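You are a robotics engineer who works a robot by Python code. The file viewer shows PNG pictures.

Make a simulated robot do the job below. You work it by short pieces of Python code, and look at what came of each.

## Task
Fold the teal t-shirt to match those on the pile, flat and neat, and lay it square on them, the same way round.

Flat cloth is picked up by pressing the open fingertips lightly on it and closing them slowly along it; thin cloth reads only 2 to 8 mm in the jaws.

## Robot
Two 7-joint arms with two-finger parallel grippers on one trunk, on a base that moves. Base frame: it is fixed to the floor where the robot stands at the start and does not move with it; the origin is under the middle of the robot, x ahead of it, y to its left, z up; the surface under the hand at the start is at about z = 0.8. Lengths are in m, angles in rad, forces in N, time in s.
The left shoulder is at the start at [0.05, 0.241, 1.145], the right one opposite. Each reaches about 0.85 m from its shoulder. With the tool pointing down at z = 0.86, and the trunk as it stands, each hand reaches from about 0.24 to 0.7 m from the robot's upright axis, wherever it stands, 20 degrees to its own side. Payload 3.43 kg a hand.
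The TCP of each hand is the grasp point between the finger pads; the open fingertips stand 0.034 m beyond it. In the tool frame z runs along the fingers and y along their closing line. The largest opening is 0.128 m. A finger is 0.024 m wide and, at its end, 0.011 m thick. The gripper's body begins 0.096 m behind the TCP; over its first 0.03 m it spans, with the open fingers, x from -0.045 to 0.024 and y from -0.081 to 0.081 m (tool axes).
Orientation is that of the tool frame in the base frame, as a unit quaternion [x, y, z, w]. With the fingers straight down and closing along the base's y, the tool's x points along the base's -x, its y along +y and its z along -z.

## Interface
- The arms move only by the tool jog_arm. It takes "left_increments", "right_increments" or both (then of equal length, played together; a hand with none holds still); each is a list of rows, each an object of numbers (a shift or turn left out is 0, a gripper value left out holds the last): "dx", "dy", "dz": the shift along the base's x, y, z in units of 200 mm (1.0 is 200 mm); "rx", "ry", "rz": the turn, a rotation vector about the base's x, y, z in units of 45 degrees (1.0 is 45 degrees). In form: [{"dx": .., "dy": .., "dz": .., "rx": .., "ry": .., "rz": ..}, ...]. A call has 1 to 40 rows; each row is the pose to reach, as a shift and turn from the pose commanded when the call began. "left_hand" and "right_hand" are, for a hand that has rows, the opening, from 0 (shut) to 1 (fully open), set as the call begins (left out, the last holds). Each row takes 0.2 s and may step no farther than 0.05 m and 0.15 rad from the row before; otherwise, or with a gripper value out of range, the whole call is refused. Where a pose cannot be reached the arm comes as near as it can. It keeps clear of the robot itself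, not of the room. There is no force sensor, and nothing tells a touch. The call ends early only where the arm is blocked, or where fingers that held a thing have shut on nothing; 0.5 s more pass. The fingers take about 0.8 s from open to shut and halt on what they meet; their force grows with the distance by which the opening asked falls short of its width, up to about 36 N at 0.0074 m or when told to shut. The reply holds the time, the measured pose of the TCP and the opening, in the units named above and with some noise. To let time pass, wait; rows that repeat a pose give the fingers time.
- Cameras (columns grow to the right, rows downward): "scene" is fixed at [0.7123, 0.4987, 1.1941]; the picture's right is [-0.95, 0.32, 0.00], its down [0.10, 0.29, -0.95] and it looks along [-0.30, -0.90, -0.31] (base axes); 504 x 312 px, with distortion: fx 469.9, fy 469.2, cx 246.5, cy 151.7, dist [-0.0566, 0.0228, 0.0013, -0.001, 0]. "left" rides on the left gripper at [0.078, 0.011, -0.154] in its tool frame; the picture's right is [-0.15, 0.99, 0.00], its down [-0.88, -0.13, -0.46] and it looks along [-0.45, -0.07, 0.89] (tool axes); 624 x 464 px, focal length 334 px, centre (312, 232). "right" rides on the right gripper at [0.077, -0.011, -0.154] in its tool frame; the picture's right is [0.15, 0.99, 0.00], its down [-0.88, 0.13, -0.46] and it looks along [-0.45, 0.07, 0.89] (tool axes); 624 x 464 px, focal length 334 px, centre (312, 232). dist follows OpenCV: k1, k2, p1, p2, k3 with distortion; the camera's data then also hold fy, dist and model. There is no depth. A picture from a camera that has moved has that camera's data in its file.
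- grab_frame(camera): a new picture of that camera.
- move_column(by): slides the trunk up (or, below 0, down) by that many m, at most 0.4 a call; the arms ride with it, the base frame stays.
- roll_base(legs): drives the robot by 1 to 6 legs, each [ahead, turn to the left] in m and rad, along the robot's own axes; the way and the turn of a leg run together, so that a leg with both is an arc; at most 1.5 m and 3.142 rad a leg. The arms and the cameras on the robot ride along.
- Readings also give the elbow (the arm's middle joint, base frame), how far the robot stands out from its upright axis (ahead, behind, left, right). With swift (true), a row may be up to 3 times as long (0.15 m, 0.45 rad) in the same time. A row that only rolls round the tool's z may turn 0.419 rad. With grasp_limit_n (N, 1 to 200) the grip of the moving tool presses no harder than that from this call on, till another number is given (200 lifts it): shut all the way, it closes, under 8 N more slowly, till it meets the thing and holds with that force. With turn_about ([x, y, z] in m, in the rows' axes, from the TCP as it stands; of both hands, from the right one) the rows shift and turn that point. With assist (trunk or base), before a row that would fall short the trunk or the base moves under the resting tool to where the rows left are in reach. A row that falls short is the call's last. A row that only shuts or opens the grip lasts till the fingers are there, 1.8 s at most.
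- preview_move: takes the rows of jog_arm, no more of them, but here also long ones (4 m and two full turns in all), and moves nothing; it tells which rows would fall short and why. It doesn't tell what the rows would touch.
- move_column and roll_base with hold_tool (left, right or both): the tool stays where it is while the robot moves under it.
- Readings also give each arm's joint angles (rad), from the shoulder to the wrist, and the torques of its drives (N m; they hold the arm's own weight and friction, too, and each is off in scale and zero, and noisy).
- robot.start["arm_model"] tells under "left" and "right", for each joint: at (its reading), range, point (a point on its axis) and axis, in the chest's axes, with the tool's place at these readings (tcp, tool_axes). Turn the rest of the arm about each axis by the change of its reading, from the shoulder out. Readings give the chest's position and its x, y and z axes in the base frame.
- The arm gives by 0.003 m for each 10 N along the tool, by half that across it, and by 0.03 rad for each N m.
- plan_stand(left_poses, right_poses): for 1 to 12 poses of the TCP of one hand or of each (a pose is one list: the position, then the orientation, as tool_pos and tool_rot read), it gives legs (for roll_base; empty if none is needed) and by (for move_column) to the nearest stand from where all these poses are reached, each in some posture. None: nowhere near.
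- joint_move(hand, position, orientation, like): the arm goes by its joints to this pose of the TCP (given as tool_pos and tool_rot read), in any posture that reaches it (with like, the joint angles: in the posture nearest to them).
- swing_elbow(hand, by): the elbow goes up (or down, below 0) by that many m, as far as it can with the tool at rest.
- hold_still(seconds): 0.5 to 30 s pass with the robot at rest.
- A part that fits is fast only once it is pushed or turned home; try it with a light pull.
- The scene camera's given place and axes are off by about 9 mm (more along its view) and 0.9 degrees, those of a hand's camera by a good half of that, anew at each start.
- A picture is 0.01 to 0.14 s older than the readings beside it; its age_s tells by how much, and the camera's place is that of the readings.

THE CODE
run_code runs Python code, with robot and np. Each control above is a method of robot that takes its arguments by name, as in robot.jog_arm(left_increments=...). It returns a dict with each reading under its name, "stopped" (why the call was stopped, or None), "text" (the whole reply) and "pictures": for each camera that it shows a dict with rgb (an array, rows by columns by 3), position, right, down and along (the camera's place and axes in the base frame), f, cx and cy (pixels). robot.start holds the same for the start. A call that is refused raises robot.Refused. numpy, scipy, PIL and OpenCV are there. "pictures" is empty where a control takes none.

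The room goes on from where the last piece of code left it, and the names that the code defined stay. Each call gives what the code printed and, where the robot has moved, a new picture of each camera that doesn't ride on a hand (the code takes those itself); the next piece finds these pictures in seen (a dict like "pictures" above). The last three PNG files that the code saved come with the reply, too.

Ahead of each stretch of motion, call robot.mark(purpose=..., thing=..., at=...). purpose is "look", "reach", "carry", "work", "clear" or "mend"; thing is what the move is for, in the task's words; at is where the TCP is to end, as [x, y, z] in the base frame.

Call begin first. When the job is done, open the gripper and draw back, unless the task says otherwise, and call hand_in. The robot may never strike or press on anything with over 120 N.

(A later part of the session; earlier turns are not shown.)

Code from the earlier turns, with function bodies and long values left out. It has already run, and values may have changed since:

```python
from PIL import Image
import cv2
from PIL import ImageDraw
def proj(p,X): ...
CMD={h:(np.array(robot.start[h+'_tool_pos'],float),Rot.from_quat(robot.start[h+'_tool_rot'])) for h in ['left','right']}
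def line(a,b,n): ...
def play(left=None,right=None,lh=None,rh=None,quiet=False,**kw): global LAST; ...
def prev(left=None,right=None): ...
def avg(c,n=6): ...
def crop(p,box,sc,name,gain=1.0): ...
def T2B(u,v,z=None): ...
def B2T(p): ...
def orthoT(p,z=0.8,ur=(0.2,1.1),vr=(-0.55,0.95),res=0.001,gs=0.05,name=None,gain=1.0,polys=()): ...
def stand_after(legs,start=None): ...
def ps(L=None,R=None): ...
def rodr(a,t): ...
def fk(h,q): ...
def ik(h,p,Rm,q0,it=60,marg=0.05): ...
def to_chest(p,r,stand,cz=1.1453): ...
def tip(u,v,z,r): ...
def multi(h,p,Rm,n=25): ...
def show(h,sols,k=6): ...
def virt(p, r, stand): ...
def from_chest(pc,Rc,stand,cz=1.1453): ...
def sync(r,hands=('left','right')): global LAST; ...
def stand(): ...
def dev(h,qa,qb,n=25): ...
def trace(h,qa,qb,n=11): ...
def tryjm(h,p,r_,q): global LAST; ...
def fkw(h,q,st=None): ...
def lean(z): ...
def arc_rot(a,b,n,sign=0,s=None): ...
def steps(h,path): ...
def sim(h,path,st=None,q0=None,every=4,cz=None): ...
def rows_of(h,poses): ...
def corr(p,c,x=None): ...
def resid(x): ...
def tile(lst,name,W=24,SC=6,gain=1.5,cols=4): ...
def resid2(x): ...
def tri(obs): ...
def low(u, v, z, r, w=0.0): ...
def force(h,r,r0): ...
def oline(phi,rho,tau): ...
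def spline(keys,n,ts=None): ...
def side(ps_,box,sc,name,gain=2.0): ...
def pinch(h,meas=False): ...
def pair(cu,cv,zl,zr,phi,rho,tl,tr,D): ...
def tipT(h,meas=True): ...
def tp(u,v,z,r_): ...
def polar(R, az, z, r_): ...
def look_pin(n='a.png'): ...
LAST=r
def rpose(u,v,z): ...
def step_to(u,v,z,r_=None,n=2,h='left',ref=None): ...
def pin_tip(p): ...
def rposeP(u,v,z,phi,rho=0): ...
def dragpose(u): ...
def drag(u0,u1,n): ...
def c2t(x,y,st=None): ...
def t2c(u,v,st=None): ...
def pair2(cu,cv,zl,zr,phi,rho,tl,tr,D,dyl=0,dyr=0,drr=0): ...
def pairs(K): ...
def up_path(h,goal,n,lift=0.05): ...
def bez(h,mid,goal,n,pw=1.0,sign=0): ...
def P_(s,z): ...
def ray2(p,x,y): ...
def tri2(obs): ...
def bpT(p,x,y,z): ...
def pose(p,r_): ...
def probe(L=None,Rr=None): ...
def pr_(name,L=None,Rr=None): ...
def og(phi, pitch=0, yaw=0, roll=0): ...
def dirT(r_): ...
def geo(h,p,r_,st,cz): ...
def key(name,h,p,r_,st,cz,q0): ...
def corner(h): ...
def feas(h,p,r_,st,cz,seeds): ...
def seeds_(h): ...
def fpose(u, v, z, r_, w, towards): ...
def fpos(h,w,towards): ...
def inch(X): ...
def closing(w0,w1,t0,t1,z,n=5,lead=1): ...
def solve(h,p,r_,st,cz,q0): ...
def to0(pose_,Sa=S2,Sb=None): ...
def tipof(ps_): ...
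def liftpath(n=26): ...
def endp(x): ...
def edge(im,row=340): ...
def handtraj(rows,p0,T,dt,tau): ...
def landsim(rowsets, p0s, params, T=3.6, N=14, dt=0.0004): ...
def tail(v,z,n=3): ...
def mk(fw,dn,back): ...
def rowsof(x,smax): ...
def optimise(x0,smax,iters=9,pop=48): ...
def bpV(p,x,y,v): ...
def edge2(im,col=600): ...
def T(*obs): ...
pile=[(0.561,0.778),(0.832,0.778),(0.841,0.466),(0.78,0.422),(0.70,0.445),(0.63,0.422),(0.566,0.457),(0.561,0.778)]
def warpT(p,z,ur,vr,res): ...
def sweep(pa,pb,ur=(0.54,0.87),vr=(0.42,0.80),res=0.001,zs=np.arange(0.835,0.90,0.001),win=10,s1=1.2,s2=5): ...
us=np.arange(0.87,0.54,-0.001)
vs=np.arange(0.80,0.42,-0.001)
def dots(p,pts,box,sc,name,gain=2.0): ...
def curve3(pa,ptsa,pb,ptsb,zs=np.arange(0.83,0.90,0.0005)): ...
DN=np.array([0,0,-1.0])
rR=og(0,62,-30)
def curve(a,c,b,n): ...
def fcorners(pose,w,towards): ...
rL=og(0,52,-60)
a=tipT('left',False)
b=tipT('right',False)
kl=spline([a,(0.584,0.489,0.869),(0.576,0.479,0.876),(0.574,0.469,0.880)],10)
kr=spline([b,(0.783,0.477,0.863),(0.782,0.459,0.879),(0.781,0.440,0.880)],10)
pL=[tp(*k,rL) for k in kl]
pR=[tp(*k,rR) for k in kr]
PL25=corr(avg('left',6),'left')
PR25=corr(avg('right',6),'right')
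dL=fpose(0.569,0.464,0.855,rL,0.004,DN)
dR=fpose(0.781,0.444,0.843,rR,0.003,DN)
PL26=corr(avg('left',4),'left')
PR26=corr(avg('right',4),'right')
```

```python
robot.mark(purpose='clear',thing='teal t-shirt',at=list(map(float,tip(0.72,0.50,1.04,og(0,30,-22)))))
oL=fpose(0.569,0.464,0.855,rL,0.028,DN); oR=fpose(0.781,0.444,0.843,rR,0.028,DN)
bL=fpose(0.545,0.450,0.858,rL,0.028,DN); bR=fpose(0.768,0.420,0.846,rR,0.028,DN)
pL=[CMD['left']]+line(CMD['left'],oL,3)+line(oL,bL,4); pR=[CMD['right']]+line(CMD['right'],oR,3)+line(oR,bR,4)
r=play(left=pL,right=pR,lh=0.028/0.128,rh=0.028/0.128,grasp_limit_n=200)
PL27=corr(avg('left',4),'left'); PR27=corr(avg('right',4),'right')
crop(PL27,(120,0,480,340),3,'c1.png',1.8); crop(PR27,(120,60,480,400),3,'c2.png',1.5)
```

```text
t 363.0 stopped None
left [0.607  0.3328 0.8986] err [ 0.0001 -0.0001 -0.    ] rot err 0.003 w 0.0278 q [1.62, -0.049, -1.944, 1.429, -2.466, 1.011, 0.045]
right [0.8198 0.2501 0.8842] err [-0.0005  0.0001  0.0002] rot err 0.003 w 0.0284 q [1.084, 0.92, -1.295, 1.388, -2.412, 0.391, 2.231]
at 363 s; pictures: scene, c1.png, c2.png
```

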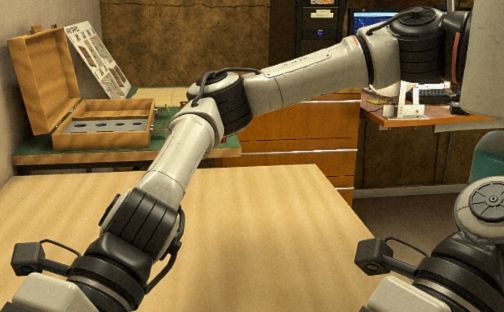

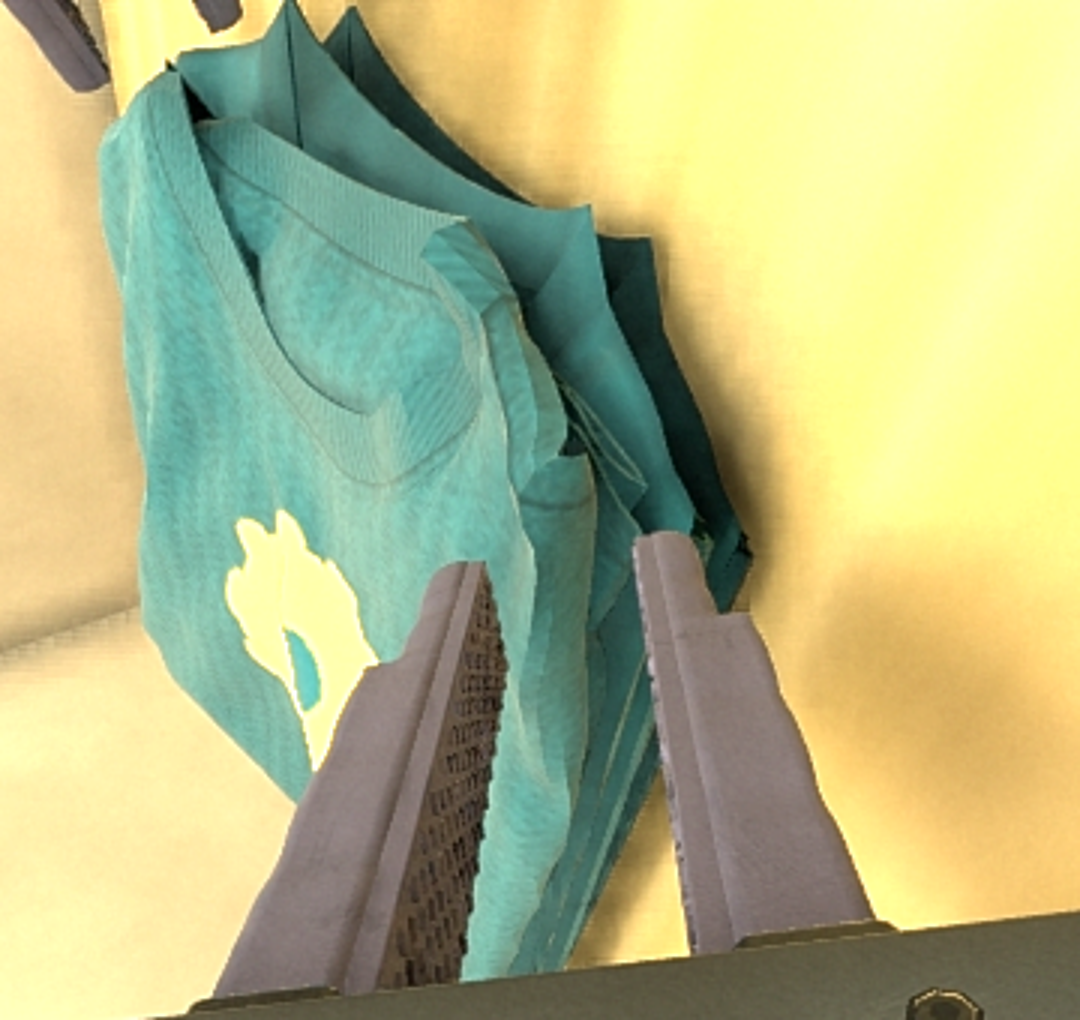

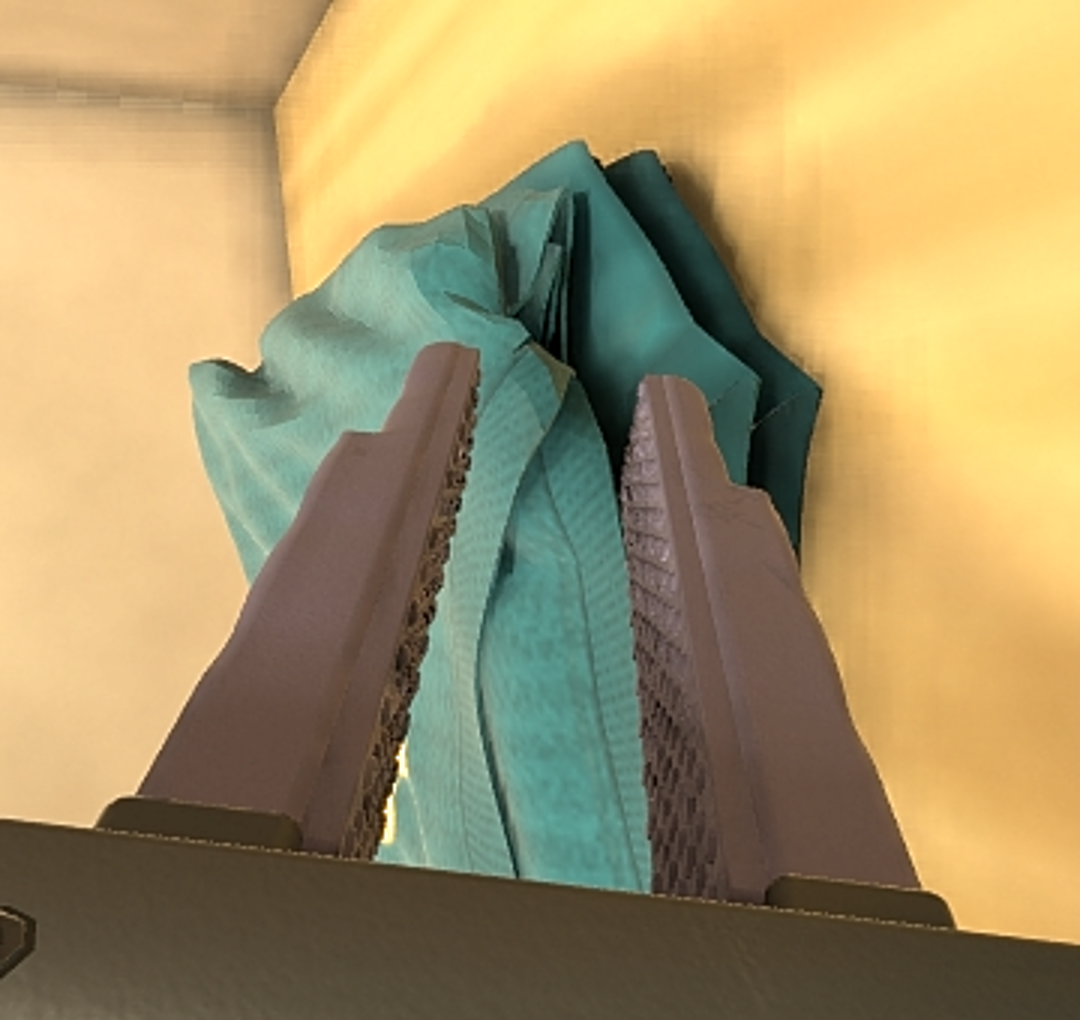

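```python
vL=tp(0.57,0.51,1.02,og(0,42,-50)); vR=tp(0.74,0.45,1.04,og(0,36,-22))
pL=curve(CMD['left'],tip(0.545,0.45,0.97,rL),vL,7); pR=curve(CMD['right'],tip(0.76,0.42,0.97,rR),vR,7)
print(steps('left',pL),steps('right',pR)); t=prev(left=pL,right=pR); print(t)
if t.startswith('every'):
    r=play(left=pL,right=pR)
    PL28=corr(avg('left',8),'left'); PR28=corr(avg('right',8),'right')
    crop(PL28,(100,0,560,340),3,'c1.png',1.8); crop(PR28,(130,0,560,340),3,'c2.png',1.5)
    orthoT(PR28,z=0.865,ur=(0.5,0.92),vr=(0.38,0.84),res=0.0005,gs=0.05,name='o1.png',gain=1.4,polys=[pile])
```

```text
(np.float64(0.028), 0.044) (np.float64(0.033), 0.084)
every row is in reach
t 364.9 stopped None
left [0.6366 0.3808 1.0455] err [-0.0003 -0.      0.0002] rot err 0.001 w 0.0278 q [1.831, -0.129, -1.7, 1.035, -1.918, 1.203, -0.435]
right [0.8009 0.2838 1.0678] err [-0.0005  0.      0.0003] rot err 0.004 w 0.0284 q [1.693, 0.644, -1.368, 0.995, -1.637, 1.227, 1.571]
at 365 s; pictures: scene, c1.png, c2.png, o1.png
```

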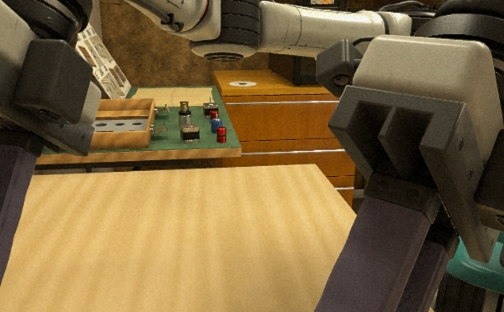

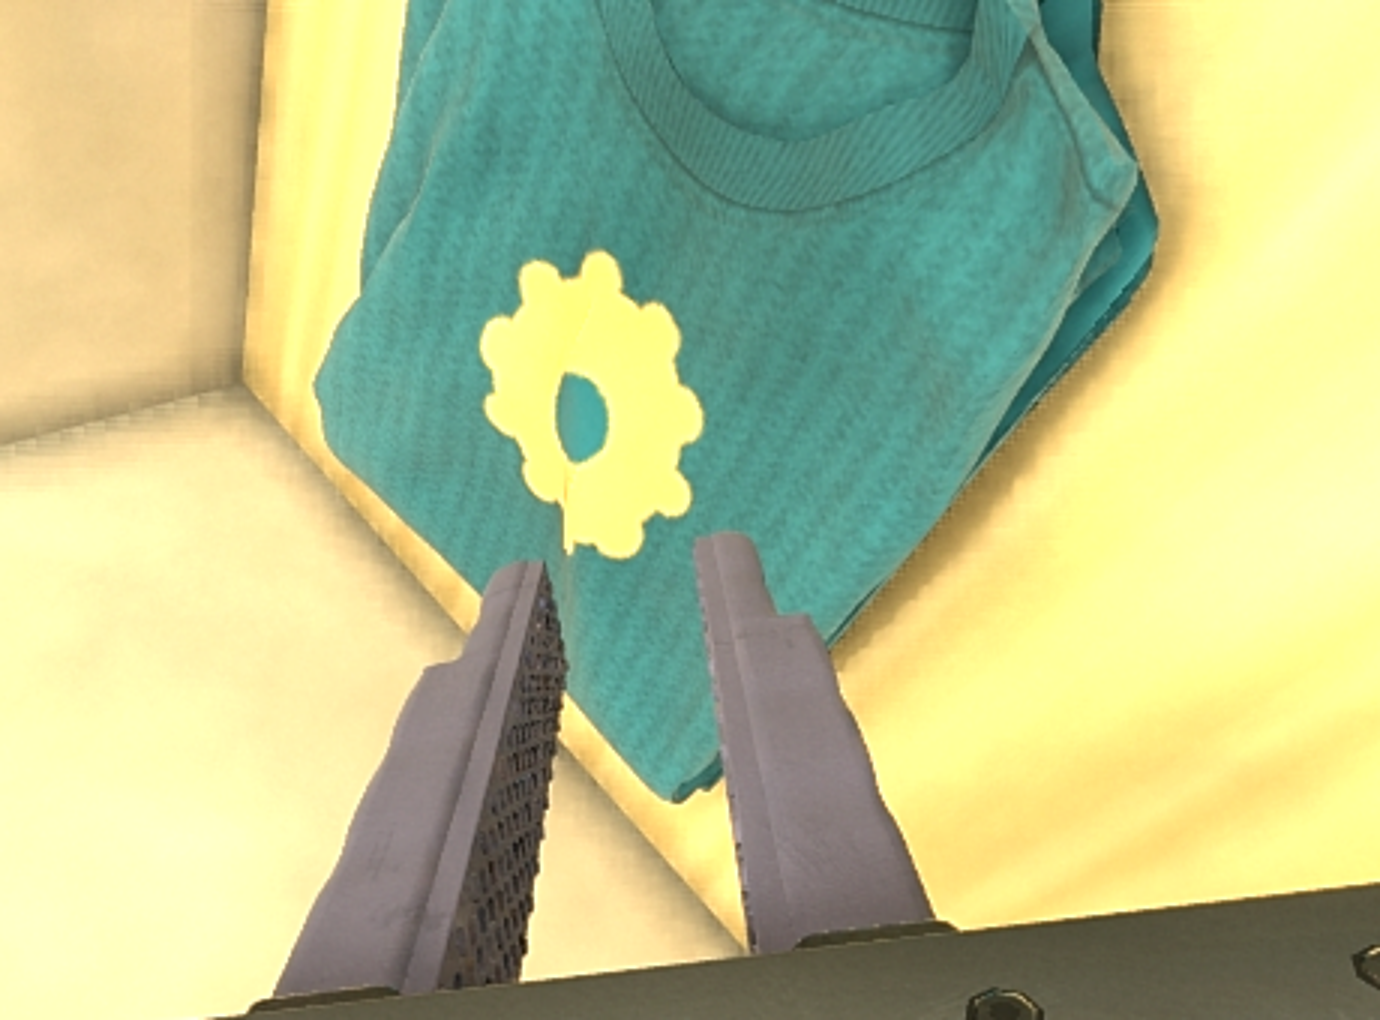

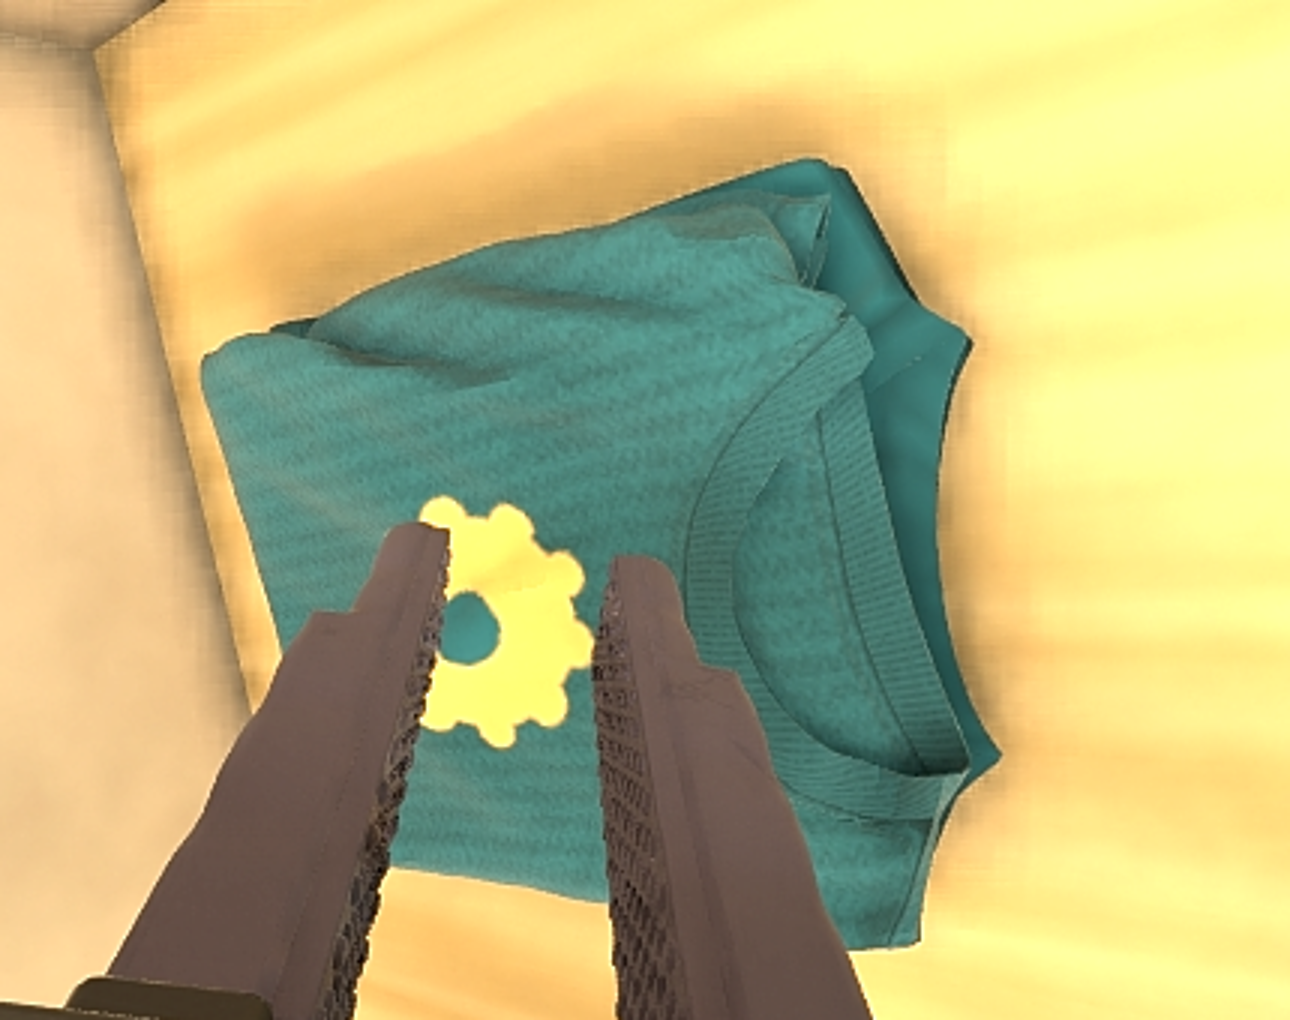

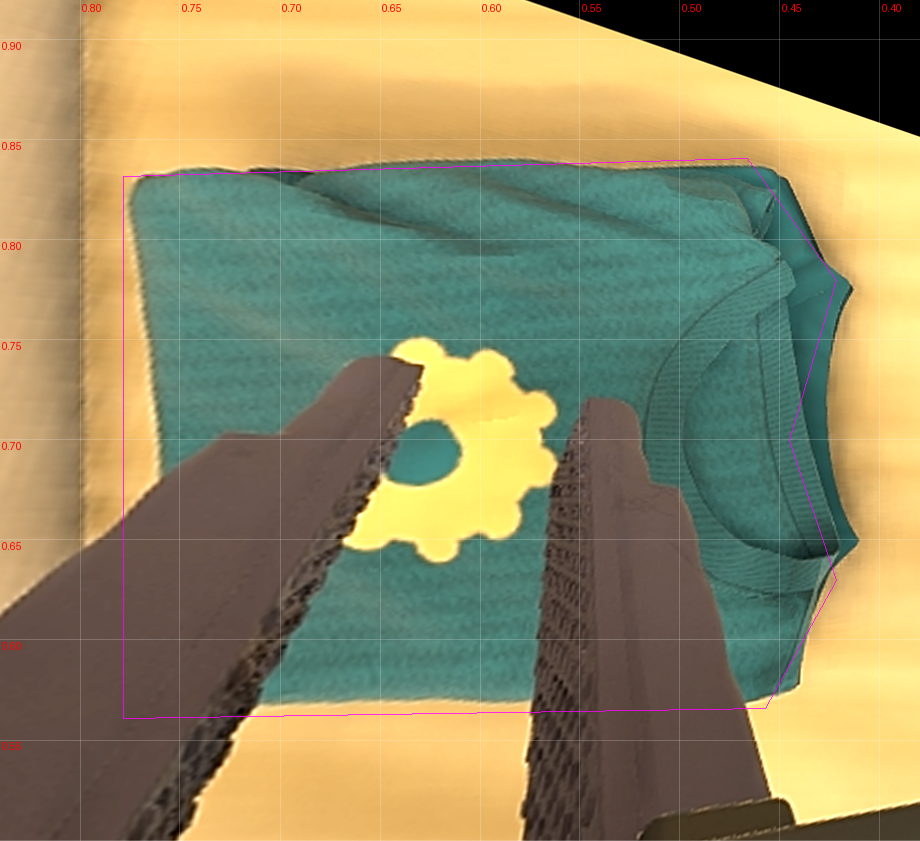

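```python
print('far fold corner',tri2([(PR28,130+205/3,357/3),(PL28,100+315/3,385/3)]))
print('gear hole',tri2([(PR28,130+465/3,628/3),(PL28,100+582/3,418/3)]))
print('near sh corner',tri2([(PR28,130+920/3,940/3),(PL28,100+1137/3,165/3)]), tri2([(PR28,130+888/3,947/3),(PL28,100+1100/3,205/3)]))
print('near fold',[bpT(PL28,100+675/3,800/3,z) for z in (0.85,0.86,0.87)])
print('far fold corner (27)',tri2([(PR28,130+205/3,357/3),(PR27,120+192/3,60+365/3)]))
print('far sh',tri2([(PR28,130+755/3,210/3),(PR27,120+480/3,60+207/3)]),'collar tip',tri2([(PR28,130+872/3,352/3),(PR27,120+572/3,60+372/3)]))
Z,S=sweep(PL28,PR28,zs=np.arange(0.845,0.90,0.001),win=9)
print('      '+' '.join('%5.2f'%vs[j] for j in range(20,380,20)))
for i in range(30,320,20):
    print('%.2f  '%us[i]+' '.join(('%5.0f'%((Z[i,j]-0.835)*1000) if S[i,j]>0.35 else '    .') for j in range(20,380,20)))
im=cv2.applyColorMap(np.clip((Z-0.835)/0.065*255,0,255).astype(np.uint8),cv2.COLORMAP_JET)[...,::-1].copy(); im[S<0.3]=0
Image.fromarray(im).resize((760,660)).save('h.png')
orthoT(PL28,z=0.865,ur=(0.5,0.92),vr=(0.38,0.84),res=0.0005,gs=0.05,name='o2.png',gain=1.6,polys=[pile])
```

```text
far fold corner (array([0.8233, 0.7096, 0.8997]), [0.006, 0.006])
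gear hole (array([0.6945, 0.6239, 0.8685]), [0.0011, 0.0011])
near sh corner (array([0.5775, 0.4399, 0.864 ]), [0.0005, 0.0005]) (array([0.577 , 0.4489, 0.8715]), [0.0003, 0.0003])
near fold [array([0.569, 0.774, 0.85 ]), array([0.567, 0.76 , 0.86 ]), array([0.565, 0.747, 0.87 ])]
far fold corner (27) (array([0.8298, 0.7358, 0.8873]), [0.0032, 0.0032])
far sh (array([0.8282, 0.4799, 0.8558]), [0.0002, 0.0002]) collar tip (array([0.781 , 0.4456, 0.8545]), [0.0028, 0.0028])
       0.78  0.76  0.74  0.72  0.70  0.68  0.66  0.64  0.62  0.60  0.58  0.56  0.54  0.52  0.50  0.48  0.46  0.44
0.84      .    44    48    52    65    65    65    64    30    25    56    28     .     .     .     .     .     .
0.82     26    42    49    53    54    10    63    65    53    57    59    26     .     .     .     .     .     .
0.80     30    40    53    53    19    15    15    35    53    30    61    64    65     .     .     .     .     .
0.78     26    34    52    64    49    49    49    47    47     .     .     .    42     .     .     .     .     .
0.76     24    38    52    59     .    47    47    44    40    40    36    31    12     .     .     .     .     .
0.74     17    37    50    64    32     .     .     .    36    34    35    28    24    24     .     .     .     .
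0.72     26    34    45    62    28    59     .     .    33    33    29    27    22    22    24     .     .     .
0.70      .    17     .    64     .     .    54    52    34    35    25    25    56     .    24     .     .     .
0.68     32     .     .     .     .     .     .     .    34    32    23    28    54    14    24    21     .     .
0.66      .     .     .    26     .     .     .    30    30    27    24     .     .     .     .    25    25     .
0.64      .     .     .     .     .     .    31    30    27    26    25     .     .     .     .     .     .     .
0.62      .     .     .     .     .     .    28    30    26    25    39     .     .     .     .    28    26     .
0.60      .     .     .     .     .     .    41     .    10    25    39     .     .     .     .     .    28     .
0.58      .     .     .     .     .    46     .     .     .     .     .     .     .     .     .     .     .     .
0.56      .     .     .     .     .     .     .     .     .     .     .     .     .     .     .     .    10    10
at 365 s; pictures: h.png, o2.png
```

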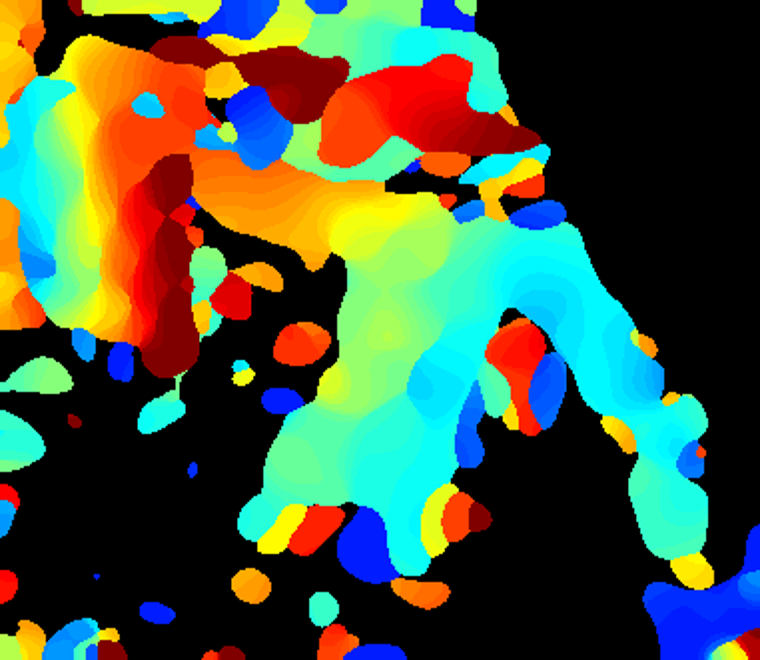

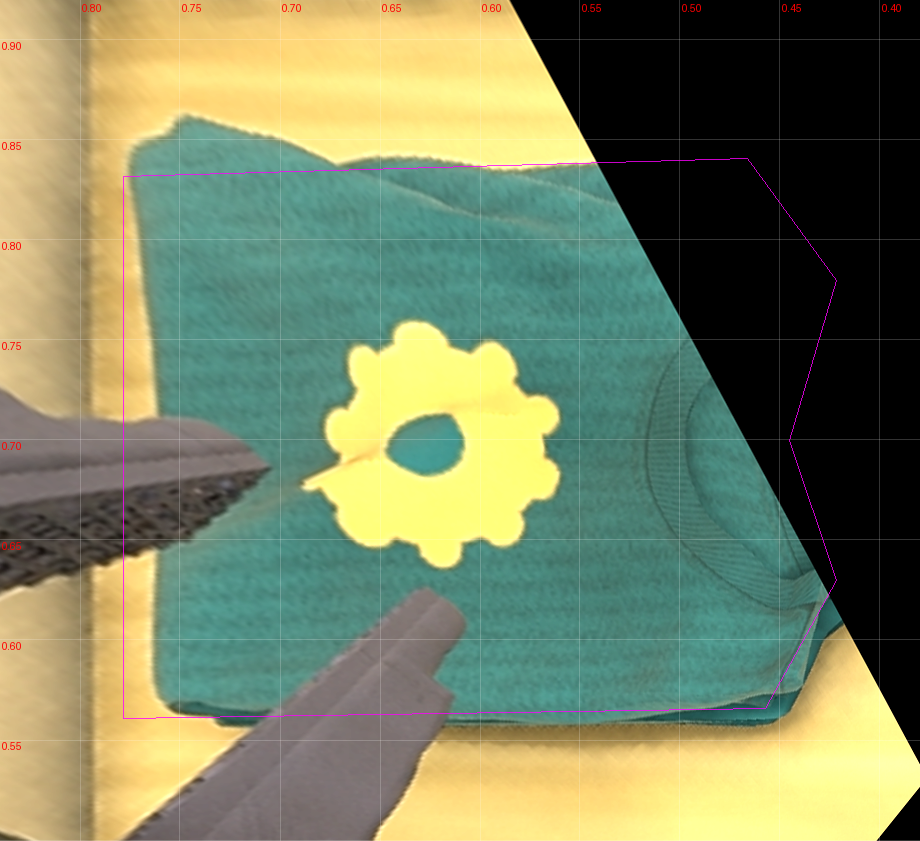

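```python
print(stand(), LAST['chest position'])
legs=[[-0.008,np.radians(-22)],[0.098,np.radians(-27)]]
stN=stand_after(legs); print(stN)
# trunk corners and the held left arm along the way
def along(legs,n=6):
    out=[]
    for i,(a,t) in enumerate(legs):
        for f in np.arange(1,n+1)/n: out.append(stand_after(legs[:i]+[[a*f,t*f]]))
    return out
q=np.array(LAST['left_joint angles']); cz=LAST['chest position'][2]
for st in along(legs,4):
    h=np.radians(st[2]); C=[(st[0]+a*np.cos(h)-b*np.sin(h),st[1]+a*np.sin(h)+b*np.cos(h)) for a,b in ((0.11,0.17),(0.11,-0.17),(-0.11,0.17))]
    q,e=ik('left',*to_chest(*CMD['left'],st,cz),q,it=80)
    print(st,np.round(C,3).tolist(),np.round(q,2),'%.3f'%e)
qh=q.copy()
for nm,p in [('far',tp(0.815,0.715,0.855,og(0,0,15,40))),('far2',tp(0.815,0.715,0.855,og(0,0,25,35))),('mid',tp(0.70,0.72,0.855,og(0,0,15,30))),('near',tp(0.59,0.72,0.855,og(0,0,15,20))),('edge',tp(0.82,0.58,0.855,og(0,0,10,30)))]:
    key(nm,'left',*p,stN,cz,qh)
print([k for k in LAST.keys()]); print(LAST['text'][-900:])
```

```text
[4.35510713e-02 8.93515763e-02 4.79799120e+01] [0.0598, 0.0794, 1.1405]
[ 0.135  0.112 -1.044]
[ 0.045  0.094 42.456] [[0.011, 0.294], [0.241, 0.043], [-0.151, 0.145]] [ 1.85  0.02 -1.72  1.2  -1.94  1.25 -0.33] 0.000
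[ 0.044  0.093 36.956] [[0.03, 0.295], [0.234, 0.023], [-0.146, 0.163]] [ 1.87  0.16 -1.75  1.33 -1.96  1.28 -0.26] 0.000
[ 0.042  0.092 31.456] [[0.047, 0.294], [0.225, 0.004], [-0.141, 0.18]] [ 1.89  0.3  -1.77  1.44 -1.97  1.32 -0.2 ] 0.000
[ 0.04   0.091 25.956] [[0.064, 0.292], [0.213, -0.014], [-0.133, 0.196]] [ 1.91  0.44 -1.79  1.55 -1.99  1.35 -0.15] 0.000
[ 0.063  0.1   19.206] [[0.111, 0.297], [0.223, -0.024], [-0.097, 0.224]] [ 1.97  0.65 -1.82  1.8  -2.    1.44 -0.04] 0.000
[ 0.086  0.107 12.456] [[0.157, 0.297], [0.23, -0.035], [-0.058, 0.249]] [ 2.02  0.86 -1.84  2.01 -2.01  1.54  0.04] 0.000
[0.111 0.111 5.706] [[0.204, 0.291], [0.237, -0.047], [-0.015, 0.269]] [ 2.09  1.09 -1.86  2.22 -2.01  1.65  0.09] 0.000
[ 0.135  0.112 -1.044] [[0.248, 0.28], [0.242, -0.06], [0.028, 0.284]] [ 2.17  1.33 -1.87  2.4  -2.    1.78  0.09] 0.000
far              l d 0.563 [ 1.61  1.06 -1.96  0.93 -1.47  0.6   0.2 ] e 0.000 elb [0.36 0.61 1.14]
far2             l d 0.573 [ 1.6   0.96 -1.91  0.85 -1.59  0.77  0.44] e 0.000 elb [0.39 0.59 1.14]
mid              l d 0.508 [ 1.84  1.35 -2.09  1.31 -1.59  0.84  0.28] e 0.000 elb [0.28 0.65 1.15]
near             l d 0.465 [ 2.01  1.61 -2.09  1.54 -1.67  1.15  0.24] e 0.000 elb [0.2  0.66 1.13]
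edge             l d 0.540 [ 1.63  0.93 -1.87  1.1  -1.65  0.88  0.44] e 0.000 elb [0.39 0.59 1.15]
['stopped', 'text', 'time', 'left_tool_pos', 'left_tool_rot', 'left_width', 'left_joint angles', 'left_joint torques', 'left_elbow', 'right_tool_pos', 'right_tool_rot', 'right_width', 'right_joint angles', 'right_joint torques', 'right_elbow', "left joints allow a turn about the tool's z of", "right joints allow a turn about the tool's z of", 'trunk travel left (down, up)', 'robot x, y, heading', 'stands out', 'chest position', 'chest axes', 'pictures']
left_tool_rot: [0.804, -0.474, 0.182, -0.309]
left_width: 0.0278
left_joint angles: [1.831, -0.129, -1.7, 1.035, -1.918, 1.203, -0.435]
left_joint torques: [14.33, 1.1, 4.54, -2.76, -0.32, -0.42, -0.02]
left_elbow: [0.226, 0.432, 1.217]
right_tool_pos: [0.8009, 0.2838, 1.0678]
right_tool_rot: [0.912, -0.269, 0.086, -0.297]
right_width: 0.0284
right_joint angles: [1.693, 0.644, -1.368, 0.995, -1.637, 1.227, 1.571]
right_joint torques: [14.55, 0.14, 7.16, 0.28, -0.05, -0.62, -0.03]
right_elbow: [0.553, -0.064, 1.176]
left joints allow a turn about the tool's z of: [2.618, -3.84]
right joints allow a turn about the tool's z of: [1.396, -4.538]
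trunk travel left (down, up): [-0.312, 0.089]
robot x, y, heading: [0.0639, 0.0849, 0.645]
stands out: [0.76, 0.28, 0.3, 0.47]
chest position: [0.0598, 0.0794, 1.1405]
chest axes: [[0.7988, 0.6015, 0.0], [-0.6015, 0.7988, 0.0001], [0.0, -0.0001, 1.0]]
at 365 s; pictures: none, as the robot has not moved
```

```python
pics={k:v for k,v in list(globals().items()) if isinstance(v,dict) and 'rgb' in v and 'position' in v}
out=[]
for k,p in pics.items():
    c=B2T(np.array(p['position']))
    ok=0
    for X in [(0.24,0.37,0.1),(0.24,0.37,0.5),(0.1,0.37,0.3)]:
        uv,d=proj(p,np.array(T2B(*X)))
        ok+= (d>0 and 0<uv[0]<p['rgb'].shape[1] and 0<uv[1]<p['rgb'].shape[0])
    if ok: out.append((k,np.round(c,2).tolist(),int(ok)))
print(len(pics)); print(out)
```

```text
110
[('R1', [0.27, -0.18, 1.24], 3), ('R4', [0.39, -0.14, 1.09], 2), ('R5', [0.39, -0.13, 0.99], 2), ('R6', [0.38, -0.16, 1.06], 2), ('pr', [0.76, 0.35, 1.19], 3), ('P9', [0.9, -0.16, 1.15], 1), ('R9', [0.38, -0.2, 1.15], 1), ('P10', [0.89, -0.17, 1.07], 1), ('P11', [0.89, -0.19, 1.01], 1), ('P12', [0.9, -0.17, 1.03], 1), ('P13', [0.9, -0.16, 1.01], 1), ('P14', [0.9, -0.17, 1.05], 1), ('P15', [0.9, -0.17, 1.06], 1), ('P16', [0.9, -0.16, 1.06], 1), ('P17', [0.88, -0.17, 1.02], 1), ('P18', [0.94, -0.09, 1.03], 1), ('P19', [0.94, -0.07, 1.03], 1), ('P20', [0.86, -0.15, 1.03], 1), ('P21', [0.86, -0.15, 1.03], 1), ('P35', [0.29, 0.35, 1.0], 3), ('P36', [0.48, 0.43, 1.17], 3), ('P37', [0.47, 0.27, 1.1], 3), ('PL1', [0.53, 0.33, 1.15], 3), ('PL2', [0.51, 0.3, 0.99], 3), ('PL3', [0.54, 0.29, 1.13], 3), ('PL4', [0.42, 0.27, 1.04], 3), ('PL5', [0.62, 0.24, 1.15], 3), ('PR6', [0.39, 0.01, 1.14], 3), ('PL6', [0.64, -0.01, 1.15], 3), ('PR7', [0.39, 0.01, 1.14], 3), ('PL8', [0.63, 0.24, 1.14], 3), ('PR8', [0.43, 0.11, 1.13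], 3), ('PL9', [0.51, 0.31, 1.17], 2), ('PR9', [0.64, 0.03, 1.11], 3), ('PL10', [0.41, 0.2, 1.05], 3), ('PR10', [0.63, 0.22, 1.04], 3), ('PR11', [0.74, -0.19, 1.25], 1), ('PR18', [0.76, 0.35, 1.19], 3), ('PR19', [0.76, 0.35, 1.19], 3), ('PR28', [0.77, 0.33, 1.19], 3)]
at 365 s; pictures: none, as the robot has not moved
```

```python
def sheet(names,name,gain=1.6):
    W=Image.new('RGB',(624*2,464*((len(names)+1)//2)))
    for i,k in enumerate(names):
        im=Image.fromarray(np.clip(pics[k]['rgb'].astype(float)*gain,0,255).astype(np.uint8)); ImageDraw.Draw(im).text((5,5),k,fill='red'); W.paste(im,((i%2)*624,(i//2)*464))
    W.save(name)
sheet(['R1','P35','P36','PL4'],'s1.png'); sheet(['PR6','PR8','PL10','P37'],'s2.png')
```

```text
at 365 s; pictures: s1.png, s2.png
```

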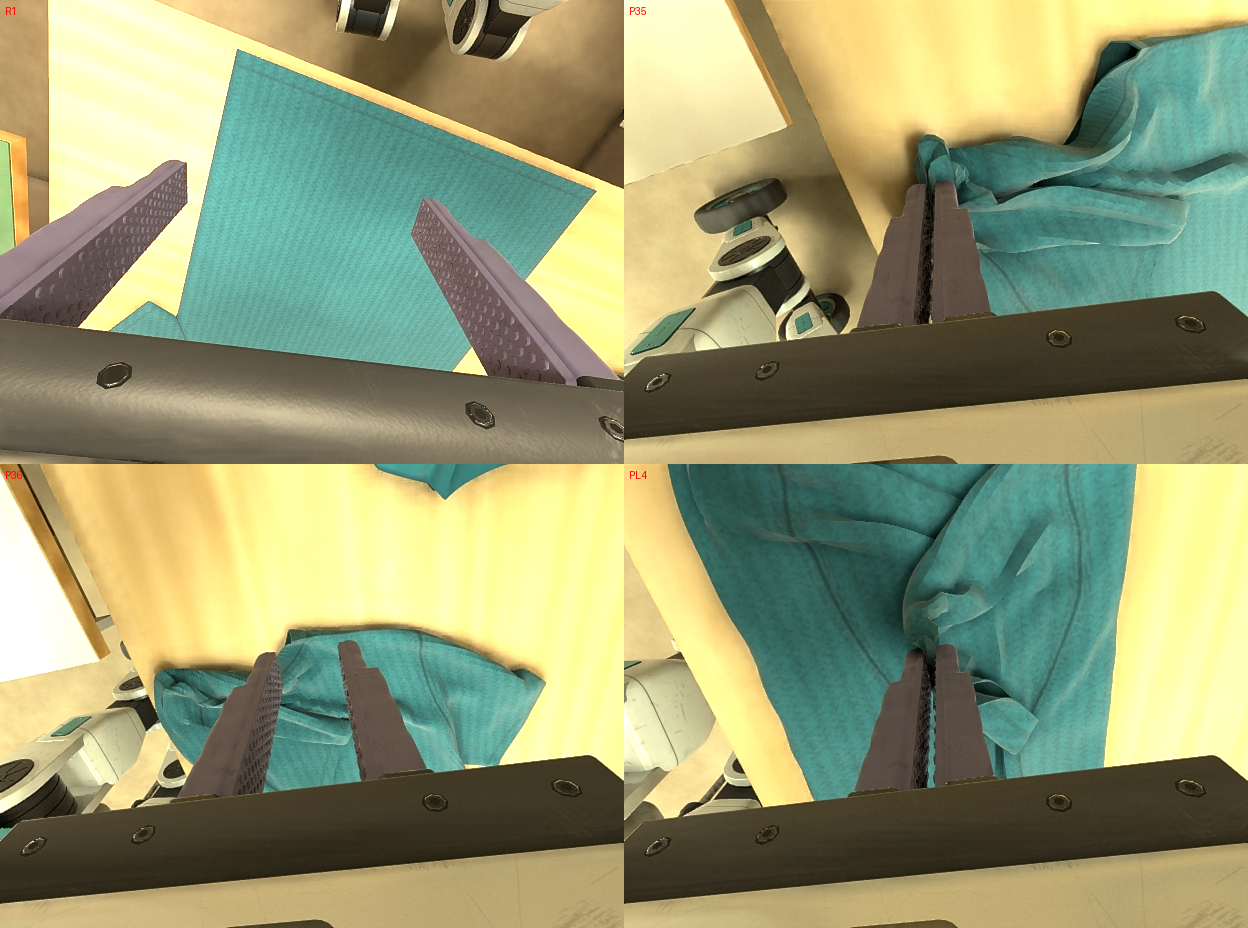

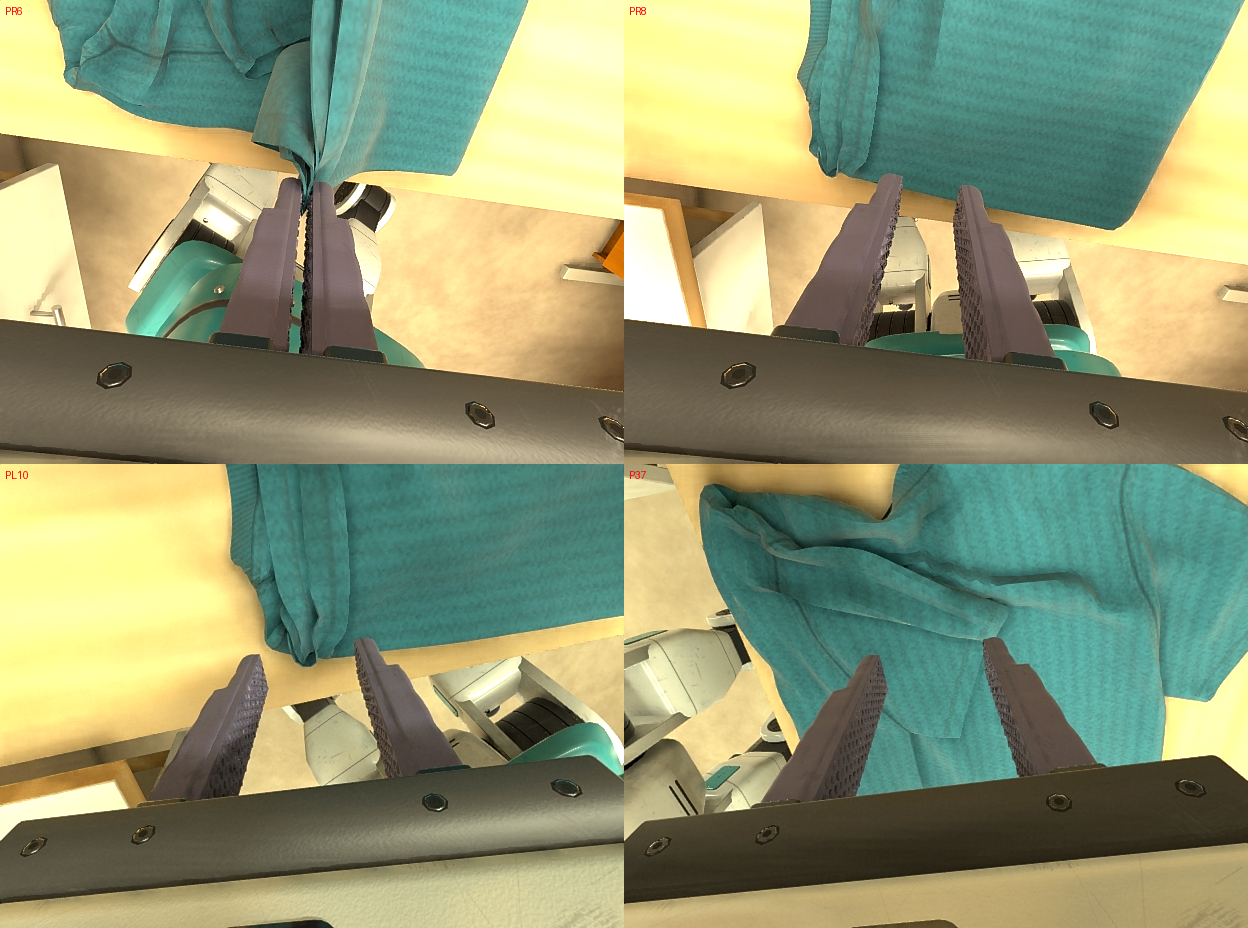

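```python
legs=[[-0.016,np.radians(-18)],[0.085,np.radians(-33)]]
for st in along(legs,3):
    h=np.radians(st[2]); C=[(st[0]+a*np.cos(h)-b*np.sin(h),st[1]+a*np.sin(h)+b*np.cos(h)) for a,b in ((0.11,0.17),(0.11,-0.17),(-0.11,0.17))]
    print(st,np.round(C,3).tolist())
robot.mark(purpose='reach',thing='raised fold corner of the teal t-shirt',at=list(map(float,tip(0.80,0.70,0.90,og(0,0,15,42)))))
r=robot.roll_base(legs=[[float(a),float(t)] for a,t in legs],hold_tool='left'); sync(r)
print(r['stopped'],stand(),tipT('left'),tipT('right'),r['left_joint angles'],r['chest position'])
```

```text
[ 0.043  0.092 41.956] [[0.011, 0.292], [0.238, 0.039], [-0.152, 0.145]]
[ 0.039  0.088 35.956] [[0.028, 0.29], [0.228, 0.015], [-0.15, 0.161]]
[ 0.034  0.086 29.956] [[0.044, 0.288], [0.214, -0.006], [-0.146, 0.178]]
[ 0.06   0.097 18.956] [[0.109, 0.294], [0.219, -0.028], [-0.099, 0.222]]
[0.087 0.104 7.956] [[0.172, 0.288], [0.219, -0.049], [-0.045, 0.257]]
[ 0.116  0.105 -3.044] [[0.235, 0.269], [0.217, -0.071], [0.015, 0.281]]
None [ 0.11306913  0.09909527 -3.06959455] [0.56893278 0.51151399 1.02045425] [ 0.83046794 -0.2167411   1.03984968] [2.161, 1.396, -1.864, 2.342, -2.035, 1.759, 0.003] [0.1299, 0.0757, 1.1399]
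at 373 s; pictures: scene
```

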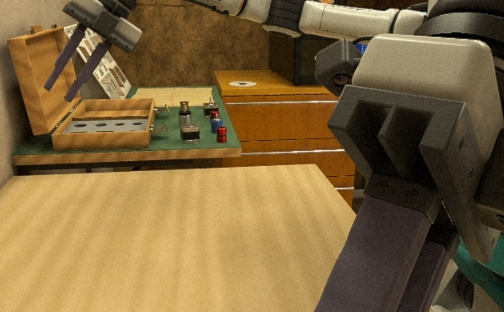

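```python
rP=og(0,0,15,42)
pre=tp(0.76,0.665,0.99,rP)
n=10; pL=line(CMD['left'],pre,n); print(steps('left',pL))
while steps('left',pL)[1]>0.145: n+=1; pL=line(CMD['left'],pre,n)
print(n,steps('left',pL)); q=sim('left',pL); sim('left',[tp(0.81,0.715,0.852,rP),tp(0.825,0.73,0.852,rP)],q0=q,every=1)
t=prev(left=pL); print(t)
if t.startswith('every'):
    r=play(left=pL,lh=0.11/0.128)
    PL29=corr(avg('left',8),'left'); crop(PL29,(0,0,624,464),2,'c1.png',1.6)
    orthoT(PL29,z=0.87,ur=(0.5,0.92),vr=(0.38,0.84),res=0.0005,gs=0.05,name='o2.png',gain=1.6,polys=[pile])
```

```text
(np.float64(0.031), 0.158)
11 (np.float64(0.028), 0.145)
l 0 [ 2.15  1.41 -1.87  2.3  -2.04  1.72  0.03] e 0.000 elb [0.11 0.54 0.03] wr [0.31 0.33 0.08]
l 4 [ 2.09  1.44 -1.88  1.95 -2.02  1.41  0.2 ] e 0.000 elb [0.1  0.55 0.02] wr [0.37 0.42 0.08]
l 8 [ 1.99  1.36 -1.89  1.52 -1.87  1.06  0.39] e 0.000 elb [0.13 0.54 0.03] wr [0.43 0.52 0.06]
l 10 [ 1.94  1.31 -1.88  1.36 -1.78  0.95  0.44] e 0.000 elb [0.14 0.54 0.03] wr [0.44 0.54 0.05]
l 0 [ 1.55  1.07 -1.92  0.84 -1.4   0.56  0.11] e 0.000 elb [ 0.22  0.5  -0.01] wr [ 0.49  0.6  -0.09]
l 1 [ 1.48  0.97 -1.84  0.61 -1.24  0.61 -0.11] e 0.000 elb [ 0.24  0.49 -0.02] wr [ 0.51  0.61 -0.09]
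every row is in reach
t 375.6 stopped None
left [0.8503 0.5059 1.0158] err [ 0.0001 -0.0003  0.0005] rot err 0.005 w 0.1102 q [1.941, 1.309, -1.885, 1.36, -1.772, 0.949, 0.438]
right [ 0.7537 -0.3732  1.0678] err [-0.0002  0.0001  0.0005] rot err 0.002 w 0.0284 q [1.688, 0.649, -1.36, 1.005, -1.648, 1.225, 1.583]
at 376 s; pictures: scene, c1.png, o2.png
```

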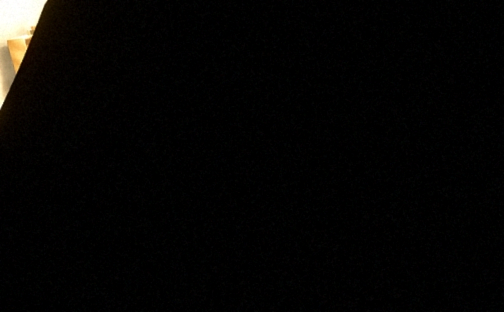

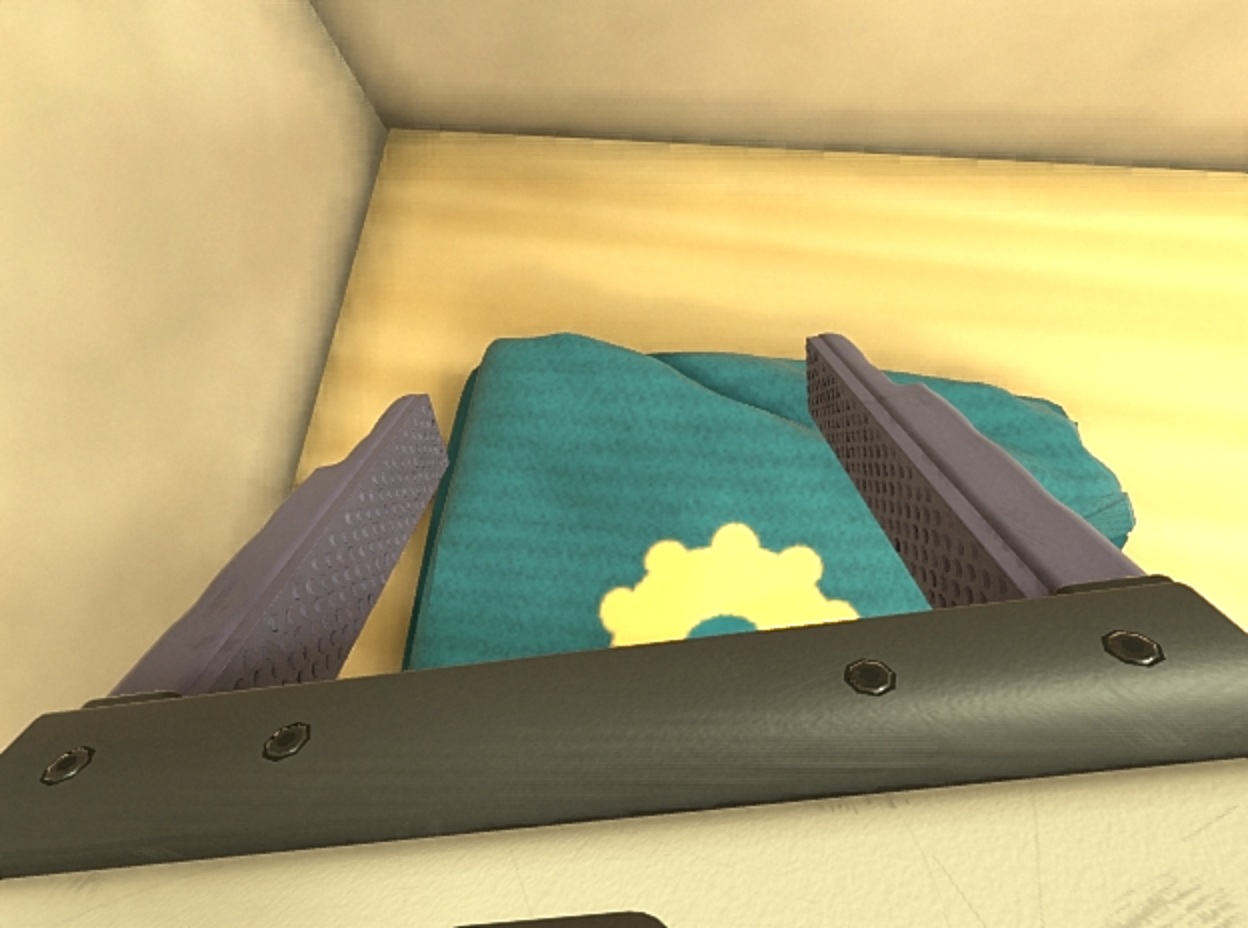

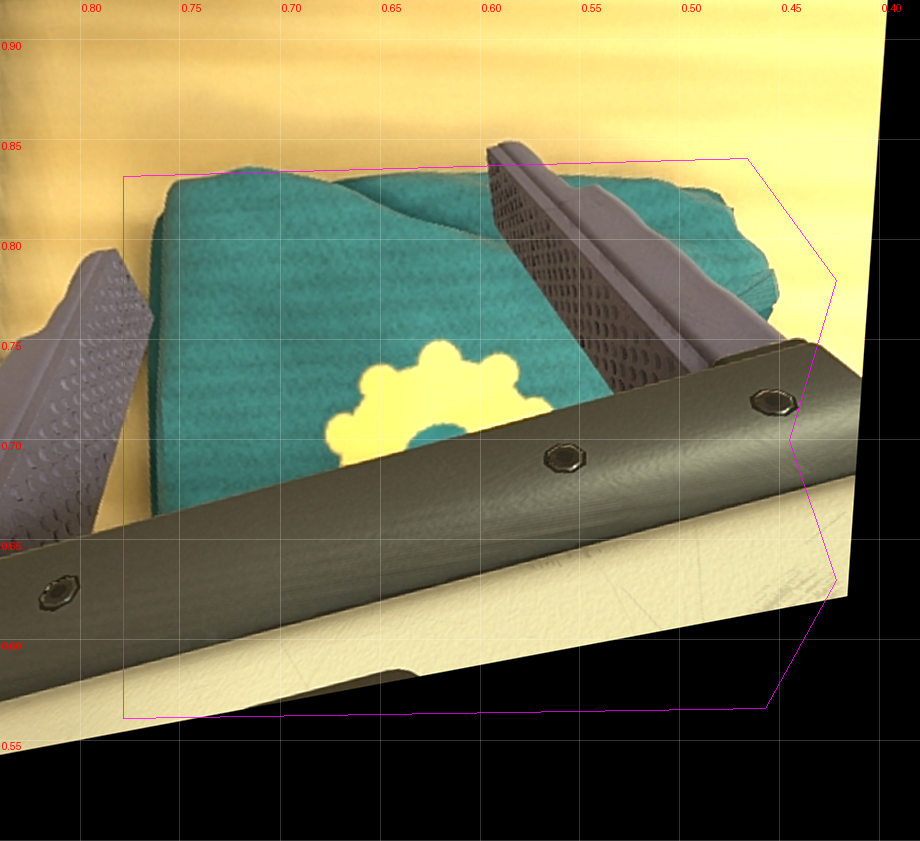

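```python
def hprint(Z,S,thr=0.35):
    print('      '+' '.join('%4.2f'%vs[j] for j in range(20,380,20)))
    for i in range(30,320,20):
        print('%.2f  '%us[i]+' '.join(('%4.0f'%((Z[i,j]-0.835)*1000) if S[i,j]>thr else '   .') for j in range(20,380,20)))
Z,S=sweep(PL29,PL28,zs=np.arange(0.845,0.90,0.001),win=8,s1=1.0,s2=3); hprint(Z,S,0.3)
Z,S=sweep(PL29,PR28,zs=np.arange(0.845,0.90,0.001),win=8,s1=1.0,s2=3); hprint(Z,S,0.3)
print(tri2([(PL29,283,167),(PL28,100+315/3,385/3)]),tri2([(PL29,246,170),(PL28,100+325/3,440/3),(PR28,130+203/3,365/3)]))
```

```text
0.78 0.76 0.74 0.72 0.70 0.68 0.66 0.64 0.62 0.60 0.58 0.56 0.54 0.52 0.50 0.48 0.46 0.44
0.84     .    .    .   24   59   53   37   38   37    .   56   34    .    .    .    .    .    .
0.82     .   47   19   55   59   57    .    .    .    .    .    .   13    .    .    .    .    .
0.80     .   35    .   56   13   38    .    .   57    .    .    .    .   27    .    .    .    .
0.78     .   32   26   54   53   52   52   52    .   28    .    .    .    .    .    .    .    .
0.76     .   28   61    .    .   50   50   47   43   44   40    .    .    .   19    .    .    .
0.74    24   59   60   37   35   37    .   43   43   37   32   33    .    .    .    .    .    .
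0.72     .   59   34   33   31   32   33   35   36   31   31   27   43    .    .    .    .    .
0.70     .    .   20   50   27   29   34   37   36    .    .    .    .    .    .    .    .    .
0.68     .    .   51   35   42   59    .    .    .    .   31    .    .    .    .   14    .    .
0.66    18   52   49   48    .    .    .    .    .    .    .    .    .   47    .    .   12    .
0.64     .    .    .    .    .    .    .    .   54    .   13    .    .    .    .    .    .   63
0.62     .    .    .    .    .    .   60    .   25    .    .    .    .    .    .    .    .    .
0.60     .   10   57    .    .    .    .    .    .    .    .    .    .   21    .    .    .    .
0.58     .   11    .   43    .    .    .    .    .    .    .    .    .    .    .    .    .    .
0.56     .    .    .   32    .    .    .    .    .    .    .    .    .    .    .    .    .    .
      0.78 0.76 0.74 0.72 0.70 0.68 0.66 0.64 0.62 0.60 0.58 0.56 0.54 0.52 0.50 0.48 0.46 0.44
0.84     .   15   23   38   32   28   10   15   14   64    .   23   22   17   10    .    .   41
0.82     .   47   28   35   34    .    .    .    .    .    .   59    .    .    .    .   22    .
0.80     .   55   39   35    .   33   26   50   47    .    .    .    .    .    .   20    .   19
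0.78     .   33   65   26   33   32   38   33   28   23    .    .    .    .    .    .    .   18
0.76     .   54   65   30   32   30   27   24   34   15   16    .    .    .    .    .    .    .
0.74    26   26   65   17   19   23    .    .   36   33   33   65    .    .    .    .    .    .
0.72    24   24   12   10    .    .   38    .   32   35   29   28    .    .    .    .    .   37
0.70    22   22   64    .    .    .    .    .    .    .    .    .    .    .    .    .    .    .
0.68    39   64   64    .    .    .    .    .    .    .    .    .    .    .    .    .    .    .
0.66    35    .    .    .    .    .    .    .    .    .    .    .    .   28    .    .   24    .
0.64     .    .    .    .    .    .    .    .    .    .    .    .    .    .    .    .    .    .
0.62     .    .    .    .    .    .    .    .    .    .    .    .    .    .    .    .    .    .
0.60     .    .    .    .    .    .    .    .    .   57   64    .    .    .    .    .    .    .
0.58     .    .    .    .    .    .    .    .   38   49   62    .    .    .    .    .    .    .
0.56     .    .    .    .    .    .   10   23   33    .    .    .    .    .    .    .    .    .
(array([0.826 , 0.7099, 0.8921]), [0.0006, 0.0006]) (array([0.8248, 0.7493, 0.8808]), [0.0013, 0.0013, 0.0008])
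at 376 s; pictures: none, as the robot has not moved
```

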